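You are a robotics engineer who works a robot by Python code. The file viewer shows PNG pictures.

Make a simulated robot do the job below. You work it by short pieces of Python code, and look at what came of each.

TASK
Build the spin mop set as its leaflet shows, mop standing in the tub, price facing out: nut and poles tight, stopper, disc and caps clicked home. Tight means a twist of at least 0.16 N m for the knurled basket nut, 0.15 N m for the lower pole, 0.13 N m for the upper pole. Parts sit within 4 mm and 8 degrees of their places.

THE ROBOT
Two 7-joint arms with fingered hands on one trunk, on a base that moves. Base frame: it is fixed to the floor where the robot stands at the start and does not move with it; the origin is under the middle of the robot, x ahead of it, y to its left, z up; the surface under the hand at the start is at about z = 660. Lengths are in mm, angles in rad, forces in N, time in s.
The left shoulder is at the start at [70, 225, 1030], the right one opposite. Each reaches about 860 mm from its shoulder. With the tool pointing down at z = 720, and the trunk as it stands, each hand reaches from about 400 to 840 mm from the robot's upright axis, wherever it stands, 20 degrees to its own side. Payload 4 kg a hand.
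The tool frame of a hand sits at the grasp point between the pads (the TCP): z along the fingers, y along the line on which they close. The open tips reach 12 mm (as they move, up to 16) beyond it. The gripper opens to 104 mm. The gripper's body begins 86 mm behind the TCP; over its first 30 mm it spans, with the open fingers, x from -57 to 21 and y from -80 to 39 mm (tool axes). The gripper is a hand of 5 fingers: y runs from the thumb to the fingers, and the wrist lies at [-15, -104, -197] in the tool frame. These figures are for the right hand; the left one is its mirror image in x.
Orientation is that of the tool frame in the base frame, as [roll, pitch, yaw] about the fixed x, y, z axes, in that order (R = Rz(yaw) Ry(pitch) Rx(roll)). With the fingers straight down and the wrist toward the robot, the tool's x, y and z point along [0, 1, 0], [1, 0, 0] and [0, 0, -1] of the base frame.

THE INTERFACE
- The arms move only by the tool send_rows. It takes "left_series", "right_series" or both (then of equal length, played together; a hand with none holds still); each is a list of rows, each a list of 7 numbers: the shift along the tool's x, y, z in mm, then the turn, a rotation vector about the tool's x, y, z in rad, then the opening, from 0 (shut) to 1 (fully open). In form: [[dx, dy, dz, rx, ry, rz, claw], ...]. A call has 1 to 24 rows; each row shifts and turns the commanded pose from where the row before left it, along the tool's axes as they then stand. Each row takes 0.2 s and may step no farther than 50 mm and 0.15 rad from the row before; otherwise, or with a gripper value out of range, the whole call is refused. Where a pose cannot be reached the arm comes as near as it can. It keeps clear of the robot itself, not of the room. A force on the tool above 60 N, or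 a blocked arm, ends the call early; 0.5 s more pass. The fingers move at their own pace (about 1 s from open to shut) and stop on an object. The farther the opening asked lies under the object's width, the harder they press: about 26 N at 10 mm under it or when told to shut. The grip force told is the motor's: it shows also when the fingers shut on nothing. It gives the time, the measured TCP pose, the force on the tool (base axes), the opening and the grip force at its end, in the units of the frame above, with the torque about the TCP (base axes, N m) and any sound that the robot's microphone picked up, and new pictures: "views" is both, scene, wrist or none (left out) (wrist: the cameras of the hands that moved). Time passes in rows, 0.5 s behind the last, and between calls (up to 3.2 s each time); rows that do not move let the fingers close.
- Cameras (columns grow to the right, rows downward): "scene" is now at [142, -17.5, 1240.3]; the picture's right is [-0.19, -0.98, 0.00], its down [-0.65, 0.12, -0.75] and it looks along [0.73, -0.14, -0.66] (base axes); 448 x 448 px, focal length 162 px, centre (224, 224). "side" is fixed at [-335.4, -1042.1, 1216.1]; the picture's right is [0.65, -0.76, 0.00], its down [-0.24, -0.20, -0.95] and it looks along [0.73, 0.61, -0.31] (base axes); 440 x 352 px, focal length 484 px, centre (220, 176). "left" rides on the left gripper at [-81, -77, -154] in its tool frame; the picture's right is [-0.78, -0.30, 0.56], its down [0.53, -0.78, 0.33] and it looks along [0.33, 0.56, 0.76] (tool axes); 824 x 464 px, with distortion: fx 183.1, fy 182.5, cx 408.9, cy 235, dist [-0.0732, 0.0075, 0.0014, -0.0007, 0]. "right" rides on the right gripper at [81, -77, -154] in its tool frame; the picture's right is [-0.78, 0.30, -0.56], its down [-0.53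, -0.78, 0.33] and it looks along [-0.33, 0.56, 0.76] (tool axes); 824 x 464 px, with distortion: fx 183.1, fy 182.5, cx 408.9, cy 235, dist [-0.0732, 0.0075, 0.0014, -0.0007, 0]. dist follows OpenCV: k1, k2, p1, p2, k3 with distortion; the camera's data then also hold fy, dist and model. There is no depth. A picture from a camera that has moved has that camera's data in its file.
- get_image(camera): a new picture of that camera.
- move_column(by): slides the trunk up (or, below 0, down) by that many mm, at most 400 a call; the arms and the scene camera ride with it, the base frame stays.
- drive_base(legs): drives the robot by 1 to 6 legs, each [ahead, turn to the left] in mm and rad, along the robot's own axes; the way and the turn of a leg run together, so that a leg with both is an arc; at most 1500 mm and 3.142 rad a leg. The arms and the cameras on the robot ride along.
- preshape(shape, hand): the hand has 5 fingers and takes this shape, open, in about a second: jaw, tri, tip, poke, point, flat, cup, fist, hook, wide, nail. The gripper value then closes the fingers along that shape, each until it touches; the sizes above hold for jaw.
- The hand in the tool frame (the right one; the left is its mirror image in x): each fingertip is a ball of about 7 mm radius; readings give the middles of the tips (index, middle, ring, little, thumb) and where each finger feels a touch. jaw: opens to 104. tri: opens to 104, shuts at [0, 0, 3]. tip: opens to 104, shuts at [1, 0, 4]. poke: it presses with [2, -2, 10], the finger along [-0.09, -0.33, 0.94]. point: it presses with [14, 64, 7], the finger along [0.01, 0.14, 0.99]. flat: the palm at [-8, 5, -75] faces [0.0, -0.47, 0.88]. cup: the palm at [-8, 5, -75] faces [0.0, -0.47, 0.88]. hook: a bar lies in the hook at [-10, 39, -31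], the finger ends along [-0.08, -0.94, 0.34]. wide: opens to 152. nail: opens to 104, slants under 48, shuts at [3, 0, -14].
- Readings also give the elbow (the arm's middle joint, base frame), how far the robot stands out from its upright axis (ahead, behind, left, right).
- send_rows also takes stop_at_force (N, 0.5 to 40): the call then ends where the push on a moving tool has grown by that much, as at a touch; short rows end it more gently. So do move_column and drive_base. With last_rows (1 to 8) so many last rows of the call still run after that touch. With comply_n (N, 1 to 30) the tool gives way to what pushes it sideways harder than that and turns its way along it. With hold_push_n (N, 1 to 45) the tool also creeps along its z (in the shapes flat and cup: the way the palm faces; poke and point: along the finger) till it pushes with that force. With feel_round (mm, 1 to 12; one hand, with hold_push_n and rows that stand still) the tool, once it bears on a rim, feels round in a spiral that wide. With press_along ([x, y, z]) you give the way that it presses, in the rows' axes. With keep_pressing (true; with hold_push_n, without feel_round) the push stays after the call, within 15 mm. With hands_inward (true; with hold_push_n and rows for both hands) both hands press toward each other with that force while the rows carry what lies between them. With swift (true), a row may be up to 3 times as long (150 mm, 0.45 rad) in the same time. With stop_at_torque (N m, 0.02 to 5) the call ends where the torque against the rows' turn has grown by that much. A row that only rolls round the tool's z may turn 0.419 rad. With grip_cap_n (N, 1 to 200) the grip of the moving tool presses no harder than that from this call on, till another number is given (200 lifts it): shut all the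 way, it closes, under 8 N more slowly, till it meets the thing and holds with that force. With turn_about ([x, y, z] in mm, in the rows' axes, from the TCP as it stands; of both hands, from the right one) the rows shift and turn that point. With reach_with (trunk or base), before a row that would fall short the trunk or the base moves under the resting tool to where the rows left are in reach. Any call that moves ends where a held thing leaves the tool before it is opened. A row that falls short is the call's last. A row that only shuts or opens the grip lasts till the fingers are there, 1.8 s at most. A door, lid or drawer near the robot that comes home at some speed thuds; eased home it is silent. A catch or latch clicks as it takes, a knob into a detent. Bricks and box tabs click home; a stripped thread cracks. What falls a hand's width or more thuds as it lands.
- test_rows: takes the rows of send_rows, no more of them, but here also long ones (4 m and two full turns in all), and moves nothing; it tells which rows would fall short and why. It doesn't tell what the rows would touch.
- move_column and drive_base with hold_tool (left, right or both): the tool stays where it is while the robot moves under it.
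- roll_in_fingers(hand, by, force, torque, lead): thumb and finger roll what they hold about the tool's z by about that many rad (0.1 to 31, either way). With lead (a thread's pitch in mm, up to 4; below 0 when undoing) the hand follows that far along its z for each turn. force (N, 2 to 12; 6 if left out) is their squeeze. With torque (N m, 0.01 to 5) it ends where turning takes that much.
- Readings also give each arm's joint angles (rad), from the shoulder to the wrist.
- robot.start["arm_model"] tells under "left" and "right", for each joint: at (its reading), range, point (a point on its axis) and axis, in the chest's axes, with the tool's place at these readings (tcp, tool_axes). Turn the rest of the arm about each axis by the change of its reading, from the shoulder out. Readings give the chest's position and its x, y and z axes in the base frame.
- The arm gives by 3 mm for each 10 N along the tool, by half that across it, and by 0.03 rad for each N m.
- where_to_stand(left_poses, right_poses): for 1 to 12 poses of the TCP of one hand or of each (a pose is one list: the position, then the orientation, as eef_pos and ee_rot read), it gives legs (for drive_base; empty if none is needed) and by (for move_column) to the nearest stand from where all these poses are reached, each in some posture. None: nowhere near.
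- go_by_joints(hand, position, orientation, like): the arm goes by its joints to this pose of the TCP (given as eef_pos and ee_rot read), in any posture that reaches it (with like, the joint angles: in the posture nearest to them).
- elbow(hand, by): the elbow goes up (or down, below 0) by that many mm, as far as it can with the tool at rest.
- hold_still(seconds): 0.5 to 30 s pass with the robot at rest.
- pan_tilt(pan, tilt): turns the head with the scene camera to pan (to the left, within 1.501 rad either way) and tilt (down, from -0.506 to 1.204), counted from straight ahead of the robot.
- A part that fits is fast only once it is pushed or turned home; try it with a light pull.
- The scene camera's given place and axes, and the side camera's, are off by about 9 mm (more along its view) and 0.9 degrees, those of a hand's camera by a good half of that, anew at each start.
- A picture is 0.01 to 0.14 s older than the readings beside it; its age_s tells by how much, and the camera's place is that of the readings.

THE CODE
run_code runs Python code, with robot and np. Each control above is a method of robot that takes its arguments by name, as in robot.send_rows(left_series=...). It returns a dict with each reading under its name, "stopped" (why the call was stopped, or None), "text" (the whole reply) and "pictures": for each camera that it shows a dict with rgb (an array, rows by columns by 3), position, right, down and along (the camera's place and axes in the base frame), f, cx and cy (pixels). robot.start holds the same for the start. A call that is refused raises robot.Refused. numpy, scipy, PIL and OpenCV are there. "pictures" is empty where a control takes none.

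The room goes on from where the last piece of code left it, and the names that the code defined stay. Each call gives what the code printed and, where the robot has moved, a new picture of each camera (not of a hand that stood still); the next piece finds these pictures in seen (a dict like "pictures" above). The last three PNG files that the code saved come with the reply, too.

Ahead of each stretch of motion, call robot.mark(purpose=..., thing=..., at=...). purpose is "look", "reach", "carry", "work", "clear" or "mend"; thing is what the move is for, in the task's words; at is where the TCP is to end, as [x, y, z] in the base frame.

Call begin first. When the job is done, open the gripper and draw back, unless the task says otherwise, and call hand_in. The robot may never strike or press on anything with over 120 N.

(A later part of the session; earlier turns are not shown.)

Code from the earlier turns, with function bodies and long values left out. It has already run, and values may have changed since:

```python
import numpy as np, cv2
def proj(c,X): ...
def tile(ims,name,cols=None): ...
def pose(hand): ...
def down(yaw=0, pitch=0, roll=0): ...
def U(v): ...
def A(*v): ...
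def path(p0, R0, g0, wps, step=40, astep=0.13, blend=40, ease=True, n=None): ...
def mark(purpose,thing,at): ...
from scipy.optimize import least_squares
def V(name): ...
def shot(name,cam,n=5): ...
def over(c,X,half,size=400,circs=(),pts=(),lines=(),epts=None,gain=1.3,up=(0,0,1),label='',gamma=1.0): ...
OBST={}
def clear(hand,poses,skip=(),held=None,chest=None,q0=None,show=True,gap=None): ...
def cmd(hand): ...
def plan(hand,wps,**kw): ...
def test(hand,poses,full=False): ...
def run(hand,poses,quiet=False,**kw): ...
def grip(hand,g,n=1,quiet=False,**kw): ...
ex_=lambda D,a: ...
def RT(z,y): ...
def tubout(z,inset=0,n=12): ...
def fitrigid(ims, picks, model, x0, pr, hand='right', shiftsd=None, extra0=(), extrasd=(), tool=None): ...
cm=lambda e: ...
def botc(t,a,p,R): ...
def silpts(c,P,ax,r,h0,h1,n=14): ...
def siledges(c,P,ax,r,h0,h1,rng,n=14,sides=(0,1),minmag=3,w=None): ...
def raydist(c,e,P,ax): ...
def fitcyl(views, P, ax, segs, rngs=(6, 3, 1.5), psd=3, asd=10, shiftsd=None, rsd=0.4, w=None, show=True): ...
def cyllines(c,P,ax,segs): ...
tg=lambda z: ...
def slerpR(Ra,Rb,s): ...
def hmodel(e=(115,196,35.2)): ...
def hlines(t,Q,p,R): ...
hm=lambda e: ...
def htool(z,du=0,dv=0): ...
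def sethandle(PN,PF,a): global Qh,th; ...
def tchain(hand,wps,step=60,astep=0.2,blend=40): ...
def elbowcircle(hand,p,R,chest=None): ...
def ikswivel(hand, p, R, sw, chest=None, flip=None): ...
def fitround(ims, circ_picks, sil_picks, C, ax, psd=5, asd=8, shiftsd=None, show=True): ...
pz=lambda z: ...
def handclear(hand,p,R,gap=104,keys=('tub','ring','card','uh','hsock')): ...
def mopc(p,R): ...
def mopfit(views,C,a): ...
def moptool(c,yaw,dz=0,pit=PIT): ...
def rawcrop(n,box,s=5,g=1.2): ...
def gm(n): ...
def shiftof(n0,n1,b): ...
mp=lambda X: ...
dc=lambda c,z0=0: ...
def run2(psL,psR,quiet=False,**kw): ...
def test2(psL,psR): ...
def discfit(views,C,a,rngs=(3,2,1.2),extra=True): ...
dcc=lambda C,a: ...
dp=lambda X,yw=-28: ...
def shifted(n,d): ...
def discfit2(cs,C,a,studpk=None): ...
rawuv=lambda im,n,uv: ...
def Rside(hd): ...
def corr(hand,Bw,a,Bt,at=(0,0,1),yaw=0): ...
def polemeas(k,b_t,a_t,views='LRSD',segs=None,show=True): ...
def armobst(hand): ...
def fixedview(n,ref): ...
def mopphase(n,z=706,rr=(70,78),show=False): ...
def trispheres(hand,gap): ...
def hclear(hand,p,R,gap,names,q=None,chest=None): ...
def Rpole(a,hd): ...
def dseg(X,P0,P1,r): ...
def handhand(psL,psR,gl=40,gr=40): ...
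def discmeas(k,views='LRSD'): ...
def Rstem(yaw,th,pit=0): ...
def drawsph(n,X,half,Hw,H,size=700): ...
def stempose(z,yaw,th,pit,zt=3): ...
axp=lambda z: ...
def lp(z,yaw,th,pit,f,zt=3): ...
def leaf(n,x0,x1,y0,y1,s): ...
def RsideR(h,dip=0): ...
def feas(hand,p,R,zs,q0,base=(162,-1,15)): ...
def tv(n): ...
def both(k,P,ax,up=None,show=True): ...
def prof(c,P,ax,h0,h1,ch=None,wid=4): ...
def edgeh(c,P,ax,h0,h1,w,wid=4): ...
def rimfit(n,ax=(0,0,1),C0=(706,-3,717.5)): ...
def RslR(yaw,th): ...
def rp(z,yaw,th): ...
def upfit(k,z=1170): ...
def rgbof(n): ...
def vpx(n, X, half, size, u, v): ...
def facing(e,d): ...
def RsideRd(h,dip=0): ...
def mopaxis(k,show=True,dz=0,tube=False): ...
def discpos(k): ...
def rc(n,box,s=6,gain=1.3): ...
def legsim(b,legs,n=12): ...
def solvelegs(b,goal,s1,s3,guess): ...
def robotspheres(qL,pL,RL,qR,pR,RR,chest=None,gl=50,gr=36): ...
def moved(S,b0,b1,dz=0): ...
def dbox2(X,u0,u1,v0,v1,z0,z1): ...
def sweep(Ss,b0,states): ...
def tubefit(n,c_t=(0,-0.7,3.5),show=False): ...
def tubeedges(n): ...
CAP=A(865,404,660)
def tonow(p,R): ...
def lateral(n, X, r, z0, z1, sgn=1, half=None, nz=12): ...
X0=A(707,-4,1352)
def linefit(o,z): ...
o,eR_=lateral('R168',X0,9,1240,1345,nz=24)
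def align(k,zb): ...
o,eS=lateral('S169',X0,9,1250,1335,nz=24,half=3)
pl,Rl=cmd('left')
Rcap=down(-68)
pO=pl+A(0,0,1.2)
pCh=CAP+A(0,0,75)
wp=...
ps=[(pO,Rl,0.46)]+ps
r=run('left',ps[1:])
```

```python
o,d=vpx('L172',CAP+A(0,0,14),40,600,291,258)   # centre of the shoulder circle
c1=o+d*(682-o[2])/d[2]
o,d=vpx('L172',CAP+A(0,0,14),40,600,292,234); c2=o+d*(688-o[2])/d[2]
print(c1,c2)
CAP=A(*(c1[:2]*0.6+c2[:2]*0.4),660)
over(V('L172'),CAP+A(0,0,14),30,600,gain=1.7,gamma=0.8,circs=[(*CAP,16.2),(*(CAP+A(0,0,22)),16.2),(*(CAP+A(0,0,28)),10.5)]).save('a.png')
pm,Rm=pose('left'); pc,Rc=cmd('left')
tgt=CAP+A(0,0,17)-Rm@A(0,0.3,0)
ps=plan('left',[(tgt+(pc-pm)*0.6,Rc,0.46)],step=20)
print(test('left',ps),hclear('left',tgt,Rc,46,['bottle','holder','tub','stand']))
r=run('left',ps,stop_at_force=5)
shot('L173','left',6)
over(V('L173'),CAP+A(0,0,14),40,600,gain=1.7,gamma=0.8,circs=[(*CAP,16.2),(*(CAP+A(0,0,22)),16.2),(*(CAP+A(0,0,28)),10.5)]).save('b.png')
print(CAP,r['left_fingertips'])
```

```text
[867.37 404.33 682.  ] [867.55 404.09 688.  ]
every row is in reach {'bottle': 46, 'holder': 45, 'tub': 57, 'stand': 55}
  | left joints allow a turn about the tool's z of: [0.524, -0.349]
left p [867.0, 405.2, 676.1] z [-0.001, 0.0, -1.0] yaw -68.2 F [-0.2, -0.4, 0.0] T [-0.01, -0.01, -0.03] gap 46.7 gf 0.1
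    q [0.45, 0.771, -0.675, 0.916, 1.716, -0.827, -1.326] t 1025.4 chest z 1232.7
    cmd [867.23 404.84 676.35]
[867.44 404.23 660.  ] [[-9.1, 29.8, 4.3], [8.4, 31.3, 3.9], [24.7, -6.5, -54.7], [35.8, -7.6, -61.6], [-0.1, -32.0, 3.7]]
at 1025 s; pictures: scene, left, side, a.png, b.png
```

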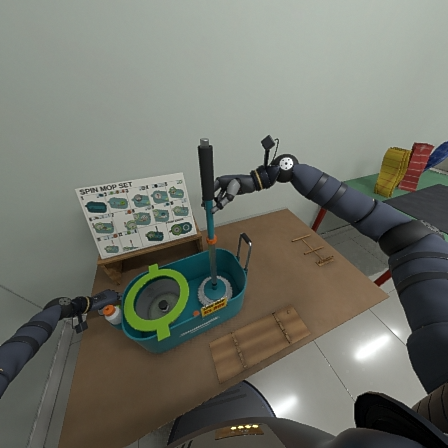

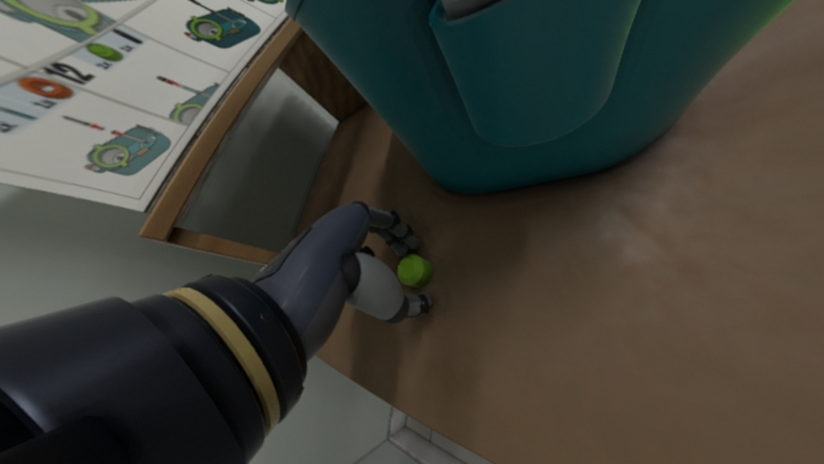

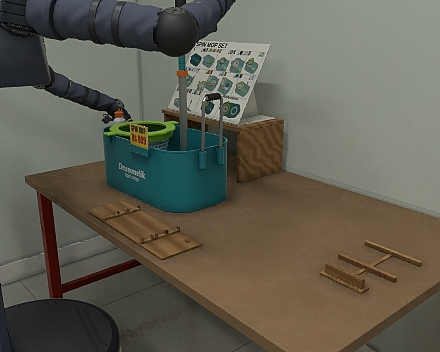

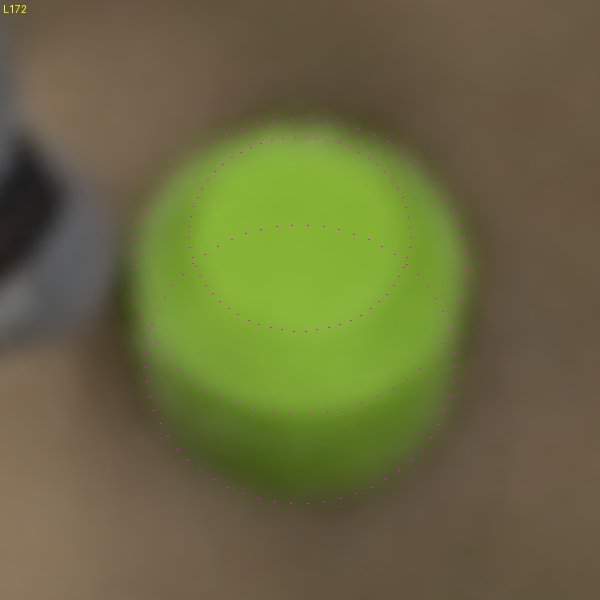

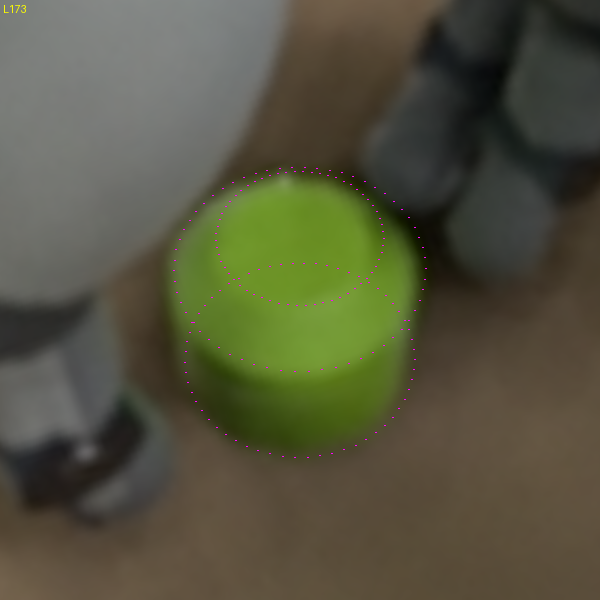

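```python
r=grip('left',0,n=2,grip_cap_n=6)
print(r['left_fingertips'],r.get('left_touch'))
shot('L174','left',6)
t=r.get('left_touch')
if t and all(t[i] is not None for i in (0,1,4)):
    pc,Rc=cmd('left')
    mark('carry','green cap',A(707,-4,1378))
    r=run('left',[(pc,Rc,0),(pc+A(0,0,6),Rc,0),(pc+A(0,0,16),Rc,0),(pc+A(0,0,28),Rc,0)],grip_cap_n=20)
    print(r['left_fingertips'],r.get('left_touch'))
    shot('L175','left',6)
def capview(n,c_t=(0,0.3,16.1),half=35,size=600):
    p,R=pose('left') if n is None else V(n)['tool']
    p=np.array(p);R=np.array(R); B=p+R@np.array(c_t); a=-R[:,2]
    return over(V(n),B+a*14,half,size,gain=1.9,gamma=0.8,circs=[(*B,16,a),(*(B+a*22),16,a),(*(B+a*28),10.3,a)])
print(type(V('L175')['tool']),V('L175')['tool'])
tile([rc(n,(360,210,470,320),5,2.2) for n in ('L173','L174','L175')],'a.png',cols=3)
```

```text
| left joints allow a turn about the tool's z of: [0.524, -0.349]
left p [867.1, 405.5, 676.5] z [-0.001, 0.0, -1.0] yaw -68.2 F [0.1, -0.5, -0.4] T [0.0, -0.04, 0.01] gap 23.8 gf 4.3
    q [0.45, 0.773, -0.675, 0.918, 1.714, -0.827, -1.325] t 1026.9 chest z 1232.7 mean force [-0.13, -0.01, 0.27] touch [[-5.1, 14.5, 4.4], [8.2, 15.5, 3.6], None, None, [0.5, -16.6, 2.4]]
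    cmd [867.2  405.04 676.42]
[[-8.4, 19.6, 3.7], [8.8, 19.9, 4.0], [24.5, -8.1, -57.7], [36.2, -7.0, -63.3], [0.1, -22.0, 3.5]] [[-5.1, 14.5, 4.4], [8.2, 15.5, 3.6], None, None, [0.5, -16.6, 2.4]]
  | left joints allow a turn about the tool's z of: [0.698, -0.349]
left p [867.2, 405.4, 704.4] z [0.001, 0.001, -1.0] yaw -68.2 F [0.6, -0.4, -0.1] T [0.02, 0.0, 0.0] gap 22.5 gf 14.3
    q [0.44, 0.841, -0.677, 1.042, 1.688, -0.834, -1.22] t 1028.1 chest z 1232.7 touch [[-6.8, 13.5, 2.9], [6.7, 14.8, 3.5], None, None, [0.7, -15.8, 2.5]]
    cmd [867.22 405.13 704.43]
[[-9.2, 18.2, 3.7], [9.0, 19.2, 4.7], [24.9, -5.4, -64.8], [36.4, -5.2, -71.1], [0.3, -21.1, 2.9]] [[-6.8, 13.5, 2.9], [6.7, 14.8, 3.5], None, None, [0.7, -15.8, 2.5]]
<class 'tuple'> (array([867.2, 405.4, 704.4]), array([[ 0.93,  0.37,  0.  ],
       [ 0.37, -0.93,  0.  ],
       [ 0.  , -0.  , -1.  ]]))
at 1028 s; pictures: scene, left, side, a.png
```

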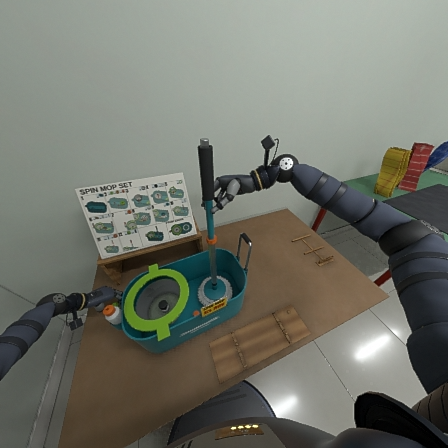

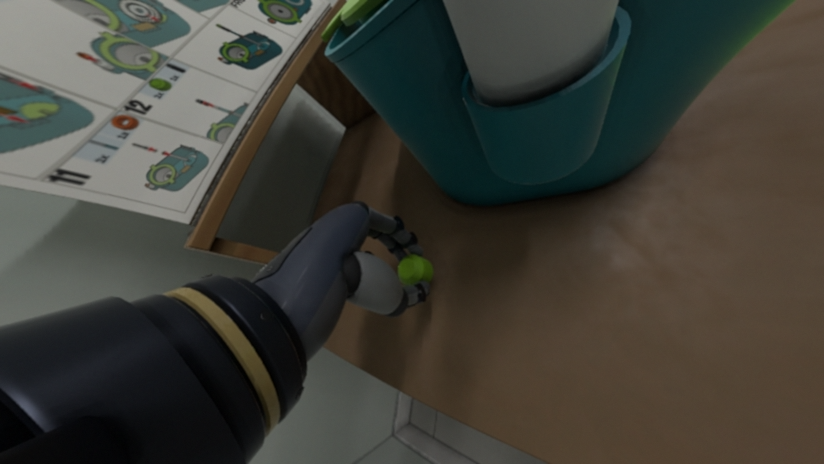

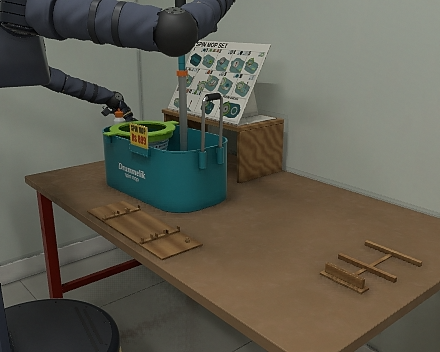

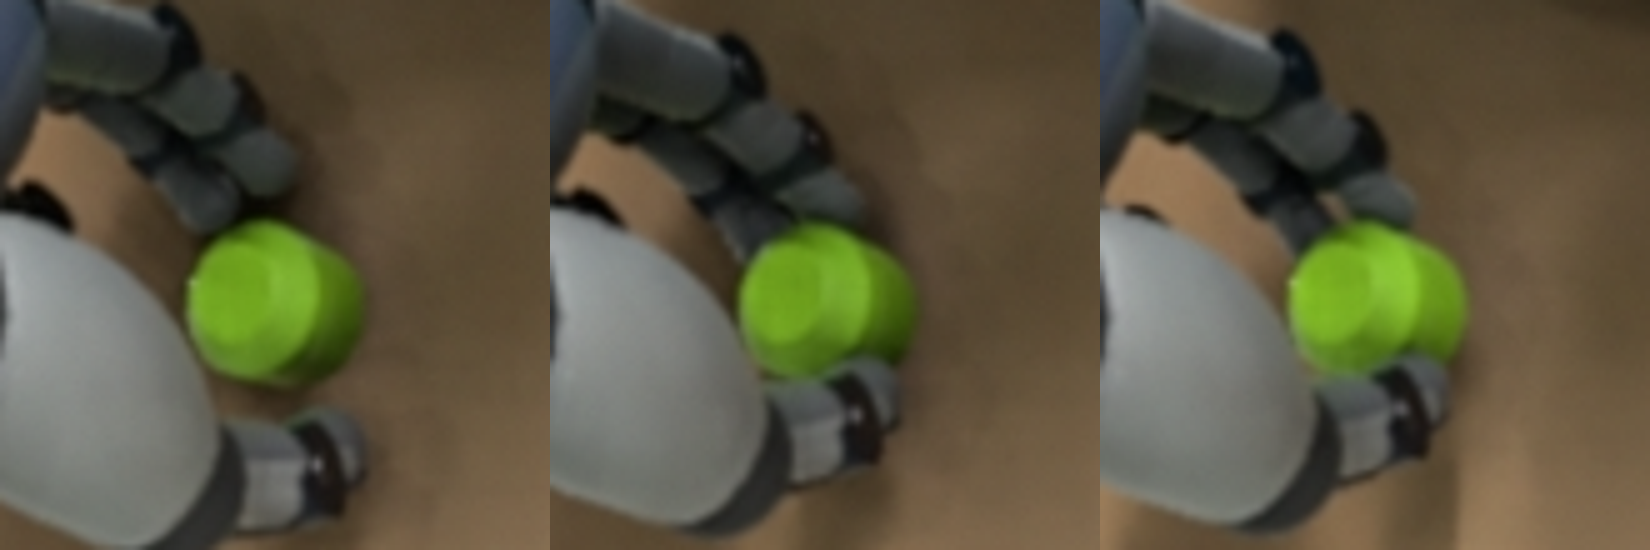

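```python
OBST['rarm']=armobst('right')
pc,Rc=cmd('left'); Ro=down(-72)
pH=A(708,-3.5,1352+10+16.4)
wp=[(A(864,408,900),Rc,0),(A(830,390,1100),Rc,0),(A(755,200,1370),Ro,0),(pH+A(8,45,18),Ro,0),(pH,Ro,0)]
ps=plan('left',wp,n=28)
print(test('left',ps[:24]), test('left',ps[1::2]))
qL=clear('left',ps,skip=('poles','mop','lpole','upole','handle'),gap=26)
print([hclear('left',p,R,26,['fullpole','rarm']) for p,R,g in ps[-5:]], hclear('left',pH-A(0,0,28),Ro,26,['rarm']))
print(np.round([np.linalg.norm(ps[i+1][0]-ps[i][0]) for i in range(len(ps)-1)]))
```

```text
every row is in reach every row is in reach
n 28 ikerr 0.0 margin 0.09 qend [ 1.9   0.12 -0.86  1.22  1.47 -1.75  0.25] | hand-fullpole 13@27#32, hand-ttop 41@0#16, hand-stand 46@0#27, hand-table 51@0#16, hand-bottle 51@0#57, hand-leaflet 53@3#27
[{'fullpole': 80, 'rarm': 192}, {'fullpole': 52, 'rarm': 165}, {'fullpole': 29, 'rarm': 135}, {'fullpole': 12, 'rarm': 102}, {'fullpole': 12, 'rarm': 85}] {'rarm': 75}
[35. 35. 35. 35. 35. 35. 35. 35. 35. 35. 35. 35. 35. 35. 35. 35. 35. 35. 35. 35. 35. 35. 35. 35. 35. 35. 18.]
at 1028 s; pictures: scene, side
```

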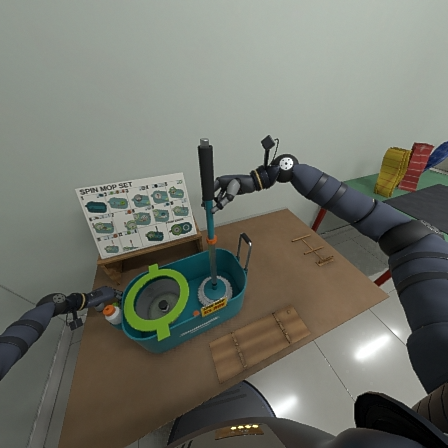

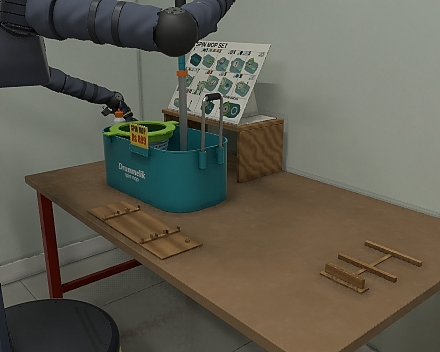

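```python
wp=[(A(864,408,900),Rc,0),(A(835,340,1110),Rc,0),(A(760,135,1370),Ro,0),(pH+A(15,42,16),Ro,0),(pH,Ro,0)]
ps=plan('left',wp,n=28)
qL=clear('left',ps,skip=('poles','mop','lpole','upole','handle'),gap=26)
print([(p.round().tolist(),hclear('left',p,R,26,['fullpole'])['fullpole']) for p,R,g in ps[-7:]])
t1=test('left',ps[:24]); t2=test('left',ps[1::2]); print(t1,t2)
if 'every row' in t1 and 'every row' in t2:
    mark('carry','green cap',pH)
    r=run('left',ps[:12])
    if not r['stopped'] and r['left_finger_gap']>21.3:
        r=run('left',ps[12:])
    print(r['right_contact_force'],r.get('right_touch'),r['right_eef_pos'],r['right_finger_gap'])
    for ch_,cam in (('L','left'),('R','right'),('S','scene')): shot(ch_+'176',cam,8)
    tile([over(V('R176'),A(707,-4,1355),30,700,gain=1.7,gamma=0.8),over(V('S176'),A(707,-4,1360),45,700,gain=1.2)],'a.png')
    tile([rc(n,(360,210,470,320),5,2.0) for n in ('L175','L176')],'b.png',cols=2)
```

```text
n 28 ikerr 0.0 margin 0.15 qend [ 1.9   0.12 -0.86  1.22  1.46 -1.76  0.25] | hand-fullpole 13@27#32, hand-ttop 40@0#16, hand-stand 46@0#27, hand-table 50@0#16, hand-bottle 51@0#57, hand-leaflet 54@3#27
[([768.0, 156.0, 1343.0], 113), ([759.0, 132.0, 1365.0], 97), ([748.0, 103.0, 1378.0], 74), ([736.0, 73.0, 1386.0], 47), ([724.0, 42.0, 1390.0], 26), ([713.0, 11.0, 1384.0], 12), ([708.0, -4.0, 1378.0], 12)]
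every row is in reach every row is in reach
  | left joints allow a turn about the tool's z of: [2.618, -3.316]
left p [839.9, 348.1, 1079.2] z [0.001, 0.001, -1.0] yaw -68.2 F [-0.4, -0.6, 0.1] T [0.05, -0.01, 0.06] gap 21.1 gf 20.2
    q [0.887, 1.166, -0.555, 1.77, 1.625, -1.377, -0.377] t 1031.0 chest z 1233.9 touch [[-7.1, 13.7, 2.9], [7.3, 16.0, 4.5], None, None, [0.1, -14.2, 1.4]]
    cmd [ 839.17  349.44 1079.87]
[0.6, 0.1, 1.4] [[8.4, 8.7, 2.5], [-8.5, 9.2, 5.1], None, None, [-0.6, -10.9, 3.9]] [708.1, -5.5, 1181.3] 13.1
at 1031 s; pictures: scene, left, side, a.png, b.png
```

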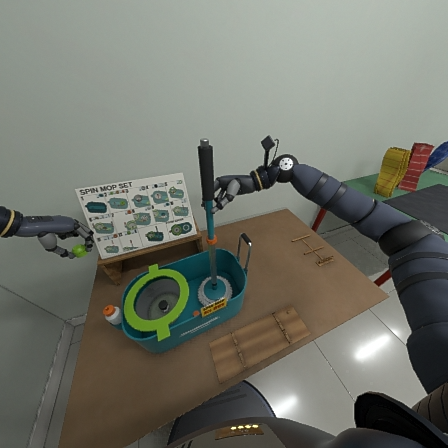

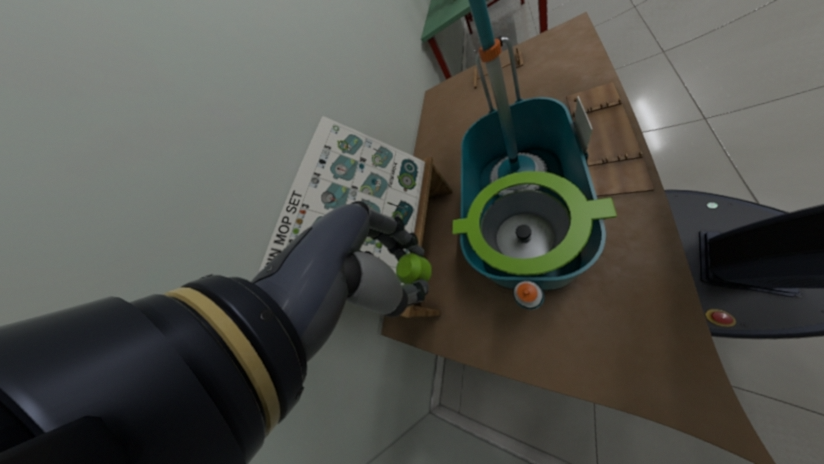

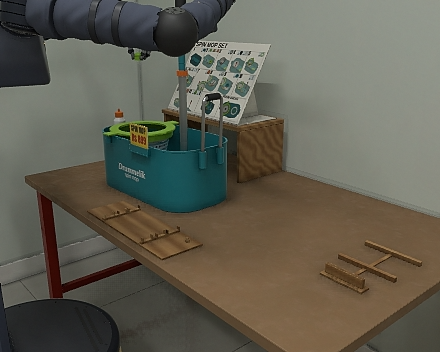

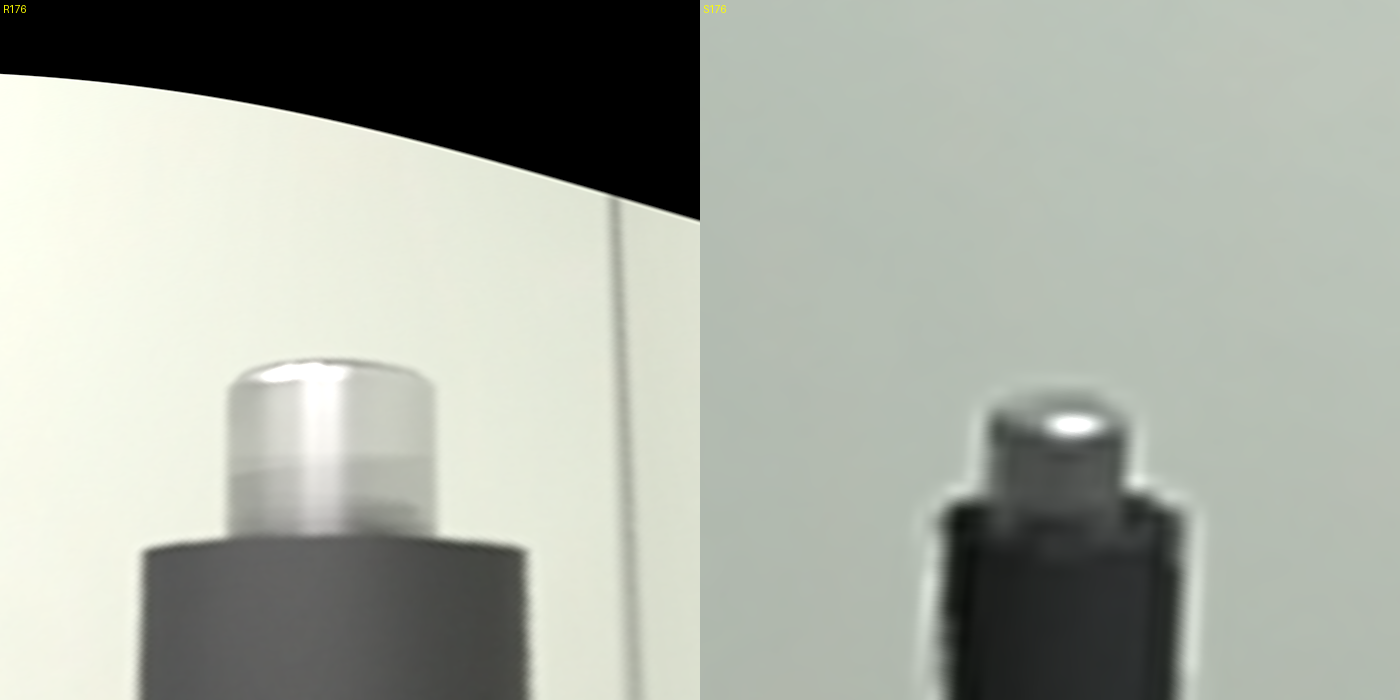

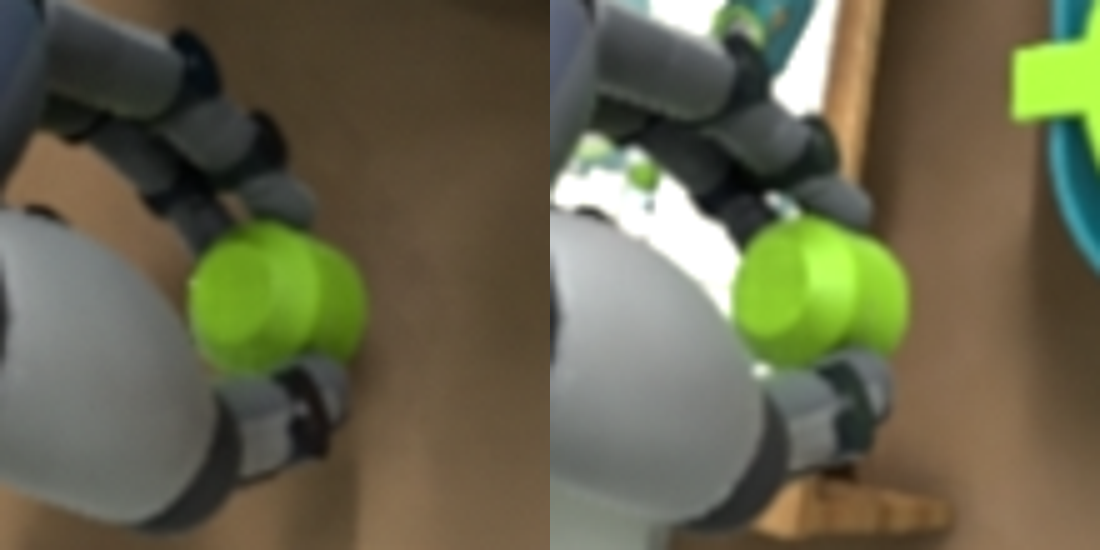

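```python
r=run('left',ps[12:])
print(r['left_fingertips'])
print(r['right_contact_force'],r.get('right_touch'),r['right_eef_pos'],r['right_finger_gap'])
for ch_,cam in (('L','left'),('R','right'),('S','scene')): shot(ch_+'177',cam,8)
tile([over(V('R177'),A(707,-4,1357),30,700,gain=1.7,gamma=0.8),over(V('S177'),A(707,-4,1365),45,700,gain=1.2)],'a.png')
tile([rc(n,(360,210,470,320),5,2.0) for n in ('L176','L177')],'b.png',cols=2)
```

```text
| left joints allow a turn about the tool's z of: [1.047, -1.745]
left p [707.6, -6.0, 1378.0] z [0.002, -0.005, -1.0] yaw -71.7 F [-1.0, 0.5, -0.5] T [0.0, 0.04, -0.01] gap 21.2 gf 20.3
    q [1.988, 0.173, -1.028, 1.208, 1.607, -1.639, 0.26] t 1034.8 chest z 1230.8 touch [[-6.2, 14.0, 3.0], [7.2, 17.0, 4.4], None, None, [-0.1, -15.0, 1.8]]
    cmd [ 708.01   -3.77 1378.32]
[[-9.1, 17.3, 3.3], [9.0, 19.2, 4.7], [26.1, -4.2, -65.0], [36.4, -5.2, -71.1], [0.0, -18.3, 3.2]]
[-0.1, 0.0, 0.2] [[7.8, 8.6, 2.7], [-7.9, 9.7, 5.4], None, None, [-0.2, -10.6, 3.6]] [708.2, -5.3, 1181.1] 14.2
at 1035 s; pictures: scene, left, side, a.png, b.png
```

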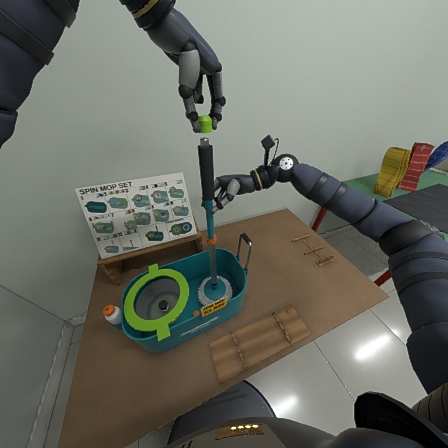

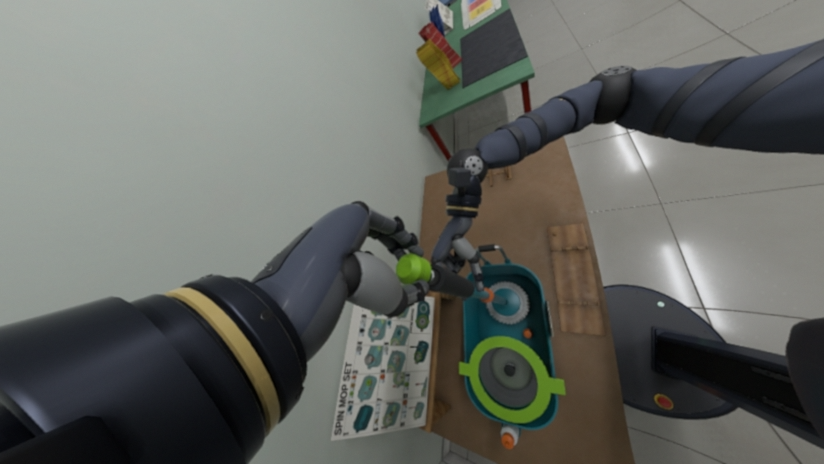

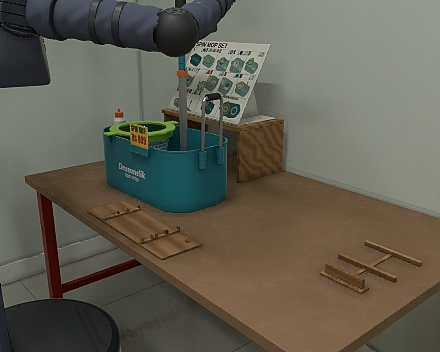

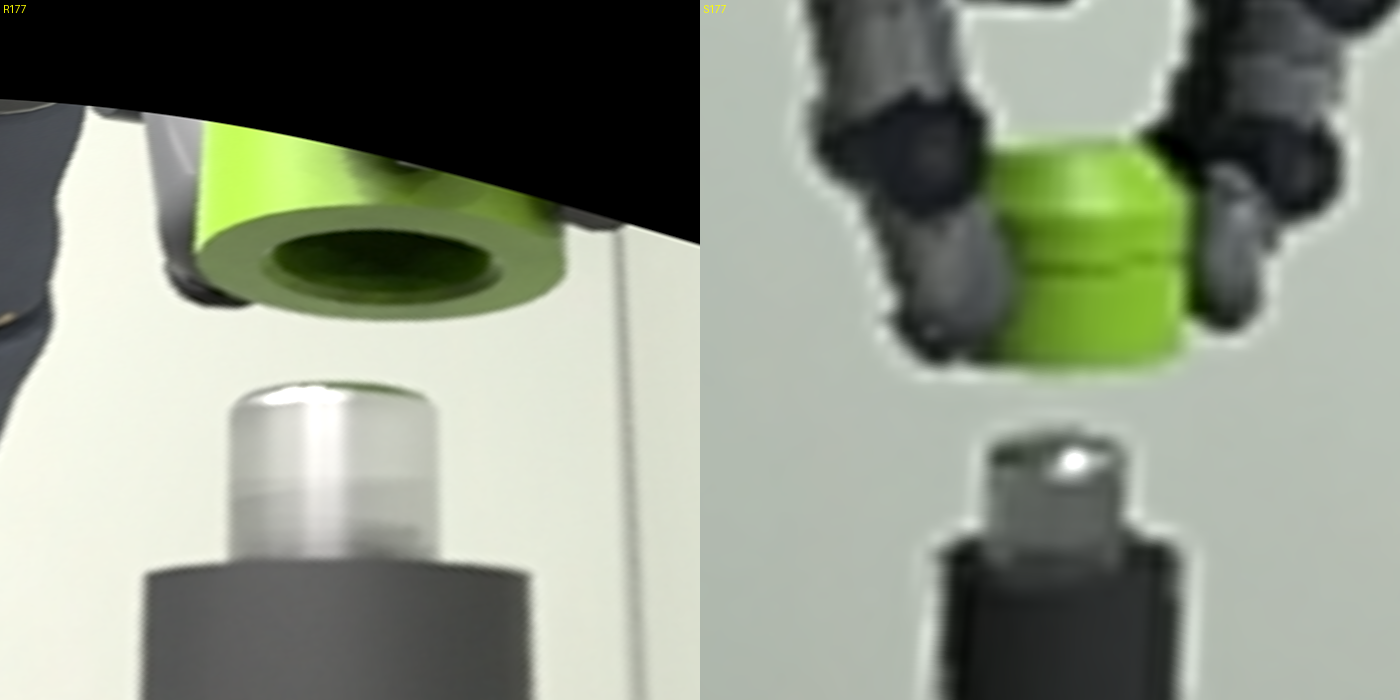

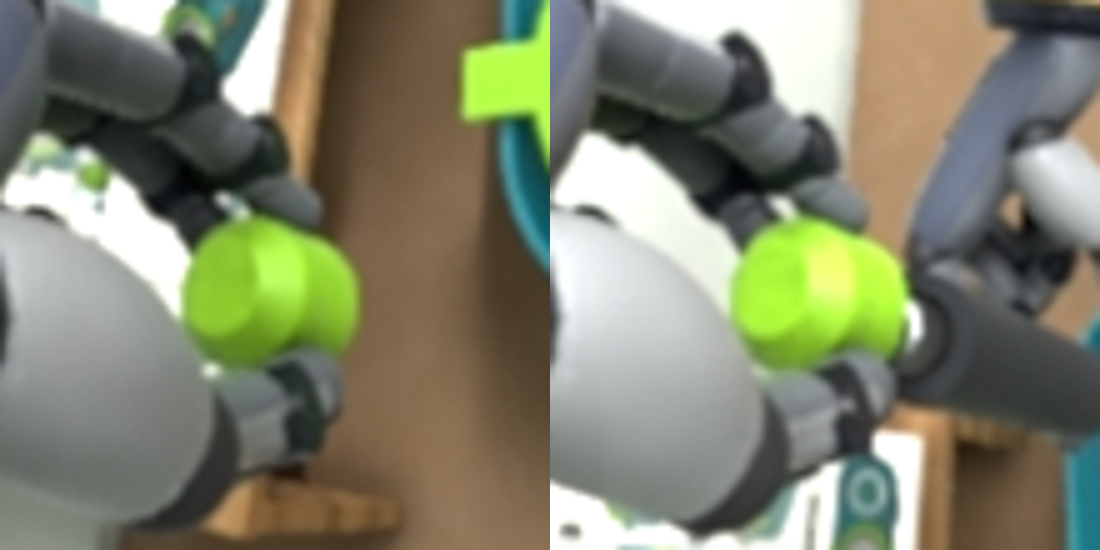

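```python
mark('work','upper pole (hold it for the cap)',pose('right')[0])
r=grip('right',0,n=2,grip_cap_n=24)
print(r['right_fingertips'])
for ch_,cam in (('R','right'),('S','scene')): shot(ch_+'178',cam,8)
from scipy.ndimage import map_coordinates
def capfit(k,C0,a0=A(0,0,1),r0=15.7,rng=2.5):
    c=V('R%d'%k); img=c['rgb'].astype(float); o=np.array(c['position'])
    C=np.array(C0,float); a=U(a0)
    def ring(C,a,rr,th):
        e1=U(np.cross(a,U(C-o))); e2=np.cross(a,e1); return C+rr*(np.cos(th)[:,None]*e1+np.sin(th)[:,None]*e2)
    th=np.radians(np.arange(0,360,6))
    for rg in (rng,rng/2,0.8):
        pts=[]
        P=np.array(proj(c,ring(C,a,r0,th)))[:,:2]; T=np.roll(P,-1,0)-np.roll(P,1,0); N=np.c_[T[:,1],-T[:,0]]; N/=np.linalg.norm(N,axis=1)[:,None]
        t=np.arange(-rg*2.5,rg*2.5,0.1); W=[]
        for p_,n_ in zip(P,N):
            q=p_+t[:,None]*n_; pr_=np.array([map_coordinates(img[:,:,j],[q[:,1],q[:,0]],order=3,mode='nearest') for j in range(3)])
            g=np.linalg.norm(np.gradient(pr_,axis=1),axis=0); i=np.argmax(g); pts.append(p_+t[i]*n_); W.append(min(g[i],2.5) if 0<i<len(t)-1 and p_[1]>3 else 0)
        pts=np.array(pts); W=np.array(W)
        def res(v):
            Pn=np.array(proj(c,ring(v[:3],U(A(v[3],v[4],1)),r0,th)))[:,:2]
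            return np.r_[((Pn-pts)*N).sum(1)*W,(v[:3]-C0)@U(C0-o)*0.5]
        s=least_squares(res,np.r_[C,a[:2]/a[2]],loss='soft_l1',f_scale=0.4); C=s.x[:3]; a=U(A(s.x[3],s.x[4],1))
    return C,a
Cc_,ac_=capfit(178,A(707,-4,1364.5)+2.7*eR_,U(A(0,0,1)+0.04*eR_))
print(Cc_,ac_.round(3),(Cc_-X0)@eR_,(Cc_-X0)@eS)
def polelat(k):
    o,_=lateral('R%d'%k,X0,15.7,1290,1330,nz=16); c_=linefit(o,1352)
    o,_=lateral('S%d'%k,X0,15.7,1260,1328,nz=20,half=3); o=o[np.isfinite(o[:,1])]; a_=linefit(o,1352)
    o,_=lateral('R%d'%k,X0,9,1341,1348,nz=4); 
    print('tube R',c_,'steel R',o[:,1].mean().round(2),'tube S',a_)
polelat(178)
tile([over(V('R178'),A(707,-4,1357),30,700,gain=1.7,gamma=0.8,circs=[(*Cc_,15.7,ac_),(*Cc_,9.3,ac_)]),over(V('S178'),A(707,-4,1365),45,700,gain=1.2,circs=[(*Cc_,15.7,ac_),(*(Cc_+22*ac_),15.7,ac_),(707,-4,1337,15.7)])],'a.png')
```

```text
| right joints allow a turn about the tool's z of: [2.269, -1.92]
right p [708.1, -5.4, 1181.0] z [-0.224, 0.838, -0.498] yaw 14.9 F [0.5, 0.1, 1.3] T [-0.02, -0.01, 0.02] gap 13.0 gf 24.6
    q [1.339, 0.799, -1.129, 1.651, 2.201, -0.955, 0.414] t 1035.6 chest z 1230.8 mean force [0.34, -0.35, 0.51] touch [[8.3, 8.6, 3.1], [-7.5, 10.7, 3.8], None, None, [-0.2, -10.3, 3.3]]
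    cmd [ 708.31   -5.55 1181.22]
[[7.8, 13.2, 4.8], [-9.1, 13.5, 2.8], [-25.3, -5.3, -64.6], [-37.3, -6.3, -69.4], [-0.2, -14.7, 2.3]]
[ 707.97   -7.24 1363.38] [0.03 0.01 1.  ] 2.1029830437595103 2.5517860854100207
tube R (np.float64(-0.39), np.float64(-0.0006), np.float64(15.91), np.float64(0.01)) steel R -0.63 tube S (np.float64(1.35), np.float64(-0.0012), np.float64(15.5), np.float64(0.18))
at 1036 s; pictures: scene, side, a.png
```

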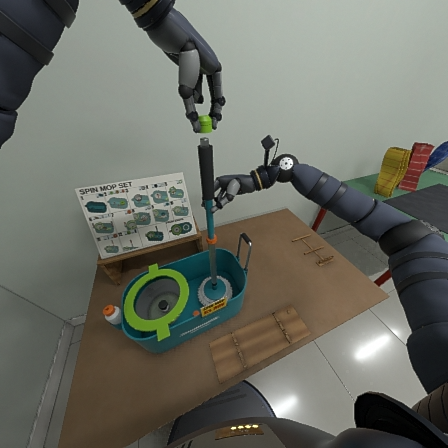

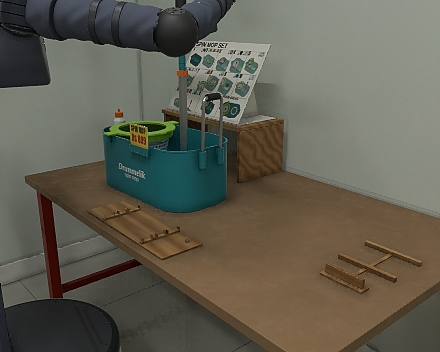

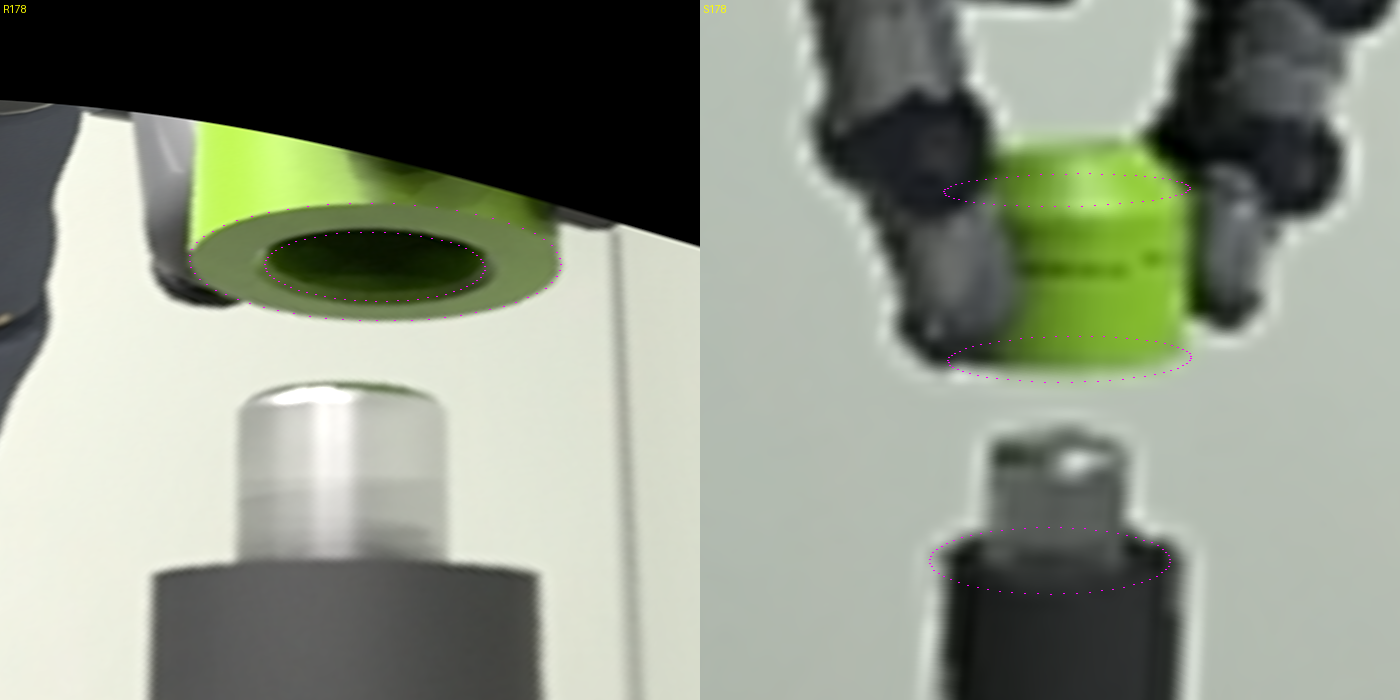

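```python
pm,Rm=pose('left'); Bw=pm+Rm@A(0,0.5,15.5)
D=np.r_[np.linalg.solve(np.array([eS[:2],eR_[:2]]),[-0.65,-2.73]),-8]; print(D)
pn_,Rn_=corr('left',Bw,ac_,Bw+D)
pc,Rc=cmd('left')
mark('carry','green cap',pn_)
r=run('left',[(pc+(pn_-pc)*A(0.8,0.8,0.5),slerpR(Rc,Rn_,0.8),0),(pn_,Rn_,0),(pn_,Rn_,0)])
for ch_,cam in (('R','right'),('S','scene')): shot(ch_+'179',cam,8)
Cc2,ac2=capfit(179,Cc_+D,A(0,0,1))
print(Cc2,ac2.round(3),(Cc2-X0)@eR_,(Cc2-X0)@eS); polelat(179)
tile([over(V('R179'),A(707,-4,1355),25,700,gain=1.7,gamma=0.8,circs=[(*Cc2,15.7,ac2)]),over(V('S179'),A(707,-4,1355),35,700,gain=1.2)],'a.png')
```

```text
[-2.25  1.74 -8.  ]
  | left joints allow a turn about the tool's z of: [1.222, -1.745]
left p [706.3, -3.0, 1370.9] z [0.025, 0.007, -1.0] yaw -71.7 F [0.1, -0.1, 1.0] T [0.03, 0.01, -0.01] gap 21.4 gf 20.2
    q [1.977, 0.188, -1.037, 1.26, 1.595, -1.637, 0.276] t 1036.4 chest z 1230.8 touch [[-6.0, 13.8, 2.7], [6.4, 14.9, 4.2], None, None, [-1.1, -14.7, 2.6]]
    cmd [ 705.78   -2.4  1370.44]
[ 701.83  -12.32 1353.36] [-0.02 -0.02  1.  ] -1.7162360875303242 9.711700139923778
tube R (np.float64(0.01), np.float64(0.0017), np.float64(15.87), np.float64(0.02)) steel R -0.31 tube S (np.float64(1.04), np.float64(-0.0009), np.float64(15.49), np.float64(0.18))
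at 1036 s; pictures: scene, left, side, a.png
```

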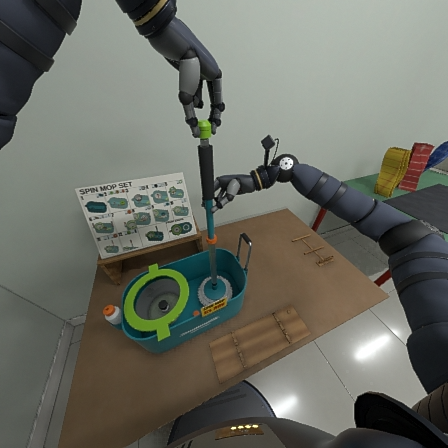

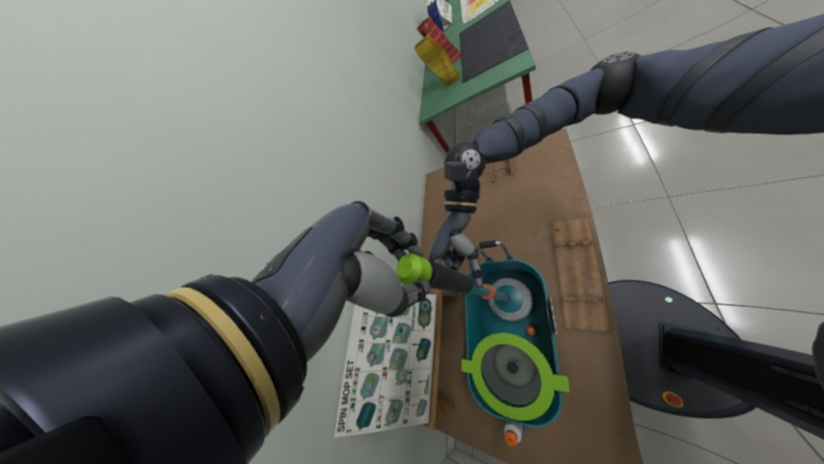

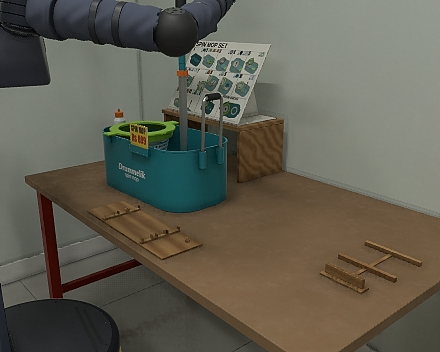

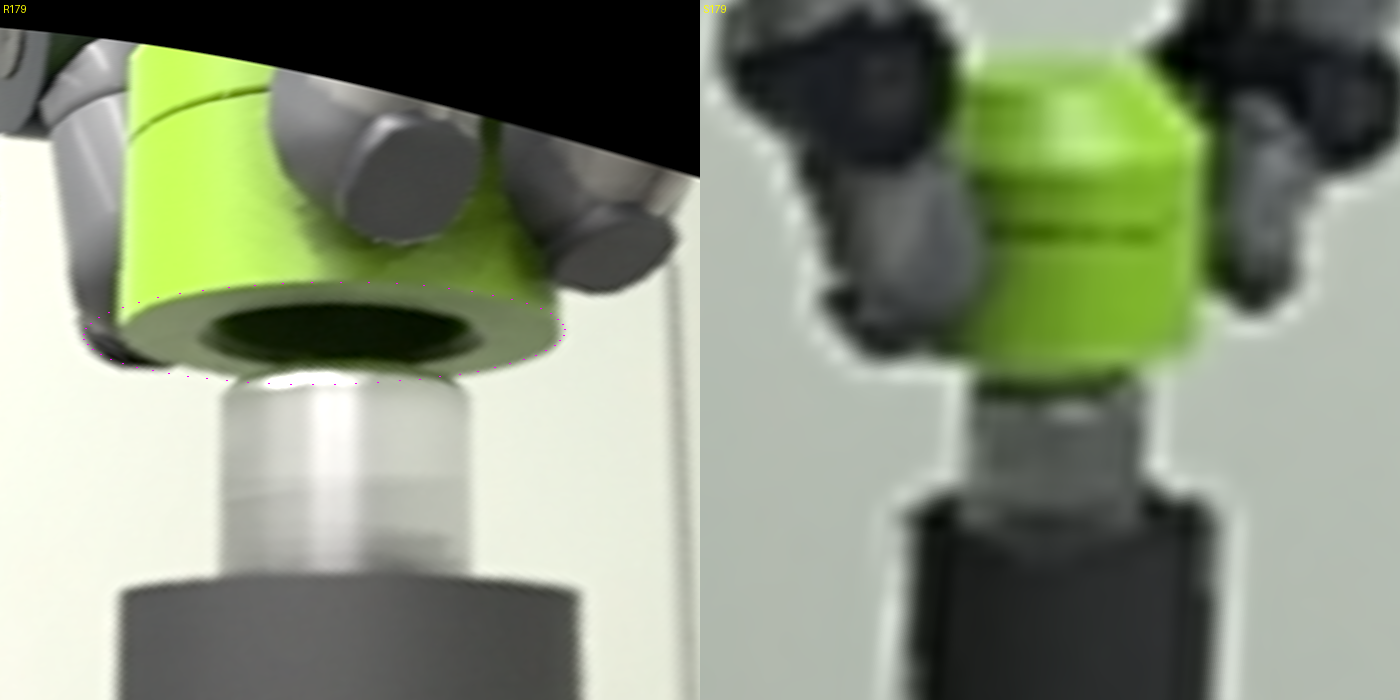

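```python
D=np.r_[np.linalg.solve(np.array([eS[:2],eR_[:2]]),[0.9,0.2]),0]; print(D)
pc,Rc=cmd('left')
mark('carry','green cap',pc+D+A(0,0,-18))
r=run('left',[(pc+D+A(0,0,-z),Rc,0) for z in (1,2.5,4,5.5,7,8.5,10,11.5,13,14.5,16,17.5)],stop_at_force=2)
print(r['right_contact_force'],r.get('right_touch'),r['right_eef_pos'],r['right_finger_gap'])
for ch_,cam in (('R','right'),('S','scene')): shot(ch_+'180',cam,6)
tile([over(V('R180'),A(707,-4,1350),25,700,gain=1.7,gamma=0.8),over(V('S180'),A(707,-4,1350),35,700,gain=1.2)],'a.png')
```

```text
[-0.15 -0.92  0.  ]
  | left joints allow a turn about the tool's z of: [1.222, -1.745]
  | stopped in row 12 (left hand): the force on the tool changed by as much as was asked; the commanded pose now lies on the row's line, as far along as the tool got
left p [705.4, -3.7, 1356.6] z [0.025, 0.007, -1.0] yaw -71.7 F [0.3, -0.7, 0.3] T [-0.04, -0.01, -0.03] gap 21.6 gf 20.0
    q [1.944, 0.204, -1.04, 1.314, 1.58, -1.62, 0.3] t 1039.4 chest z 1230.7 touch [[-6.0, 13.4, 3.2], [7.5, 16.5, 3.6], None, None, [-0.7, -14.5, 2.0]]
    cmd [ 705.54   -3.5  1356.6 ]
[0.8, 0.6, 0.7] [[7.4, 10.2, 2.9], [-7.7, 9.8, 3.2], None, None, [0.5, -9.9, 2.8]] [708.1, -5.2, 1181.1] 12.9
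at 1039 s; pictures: scene, left, side, a.png
```

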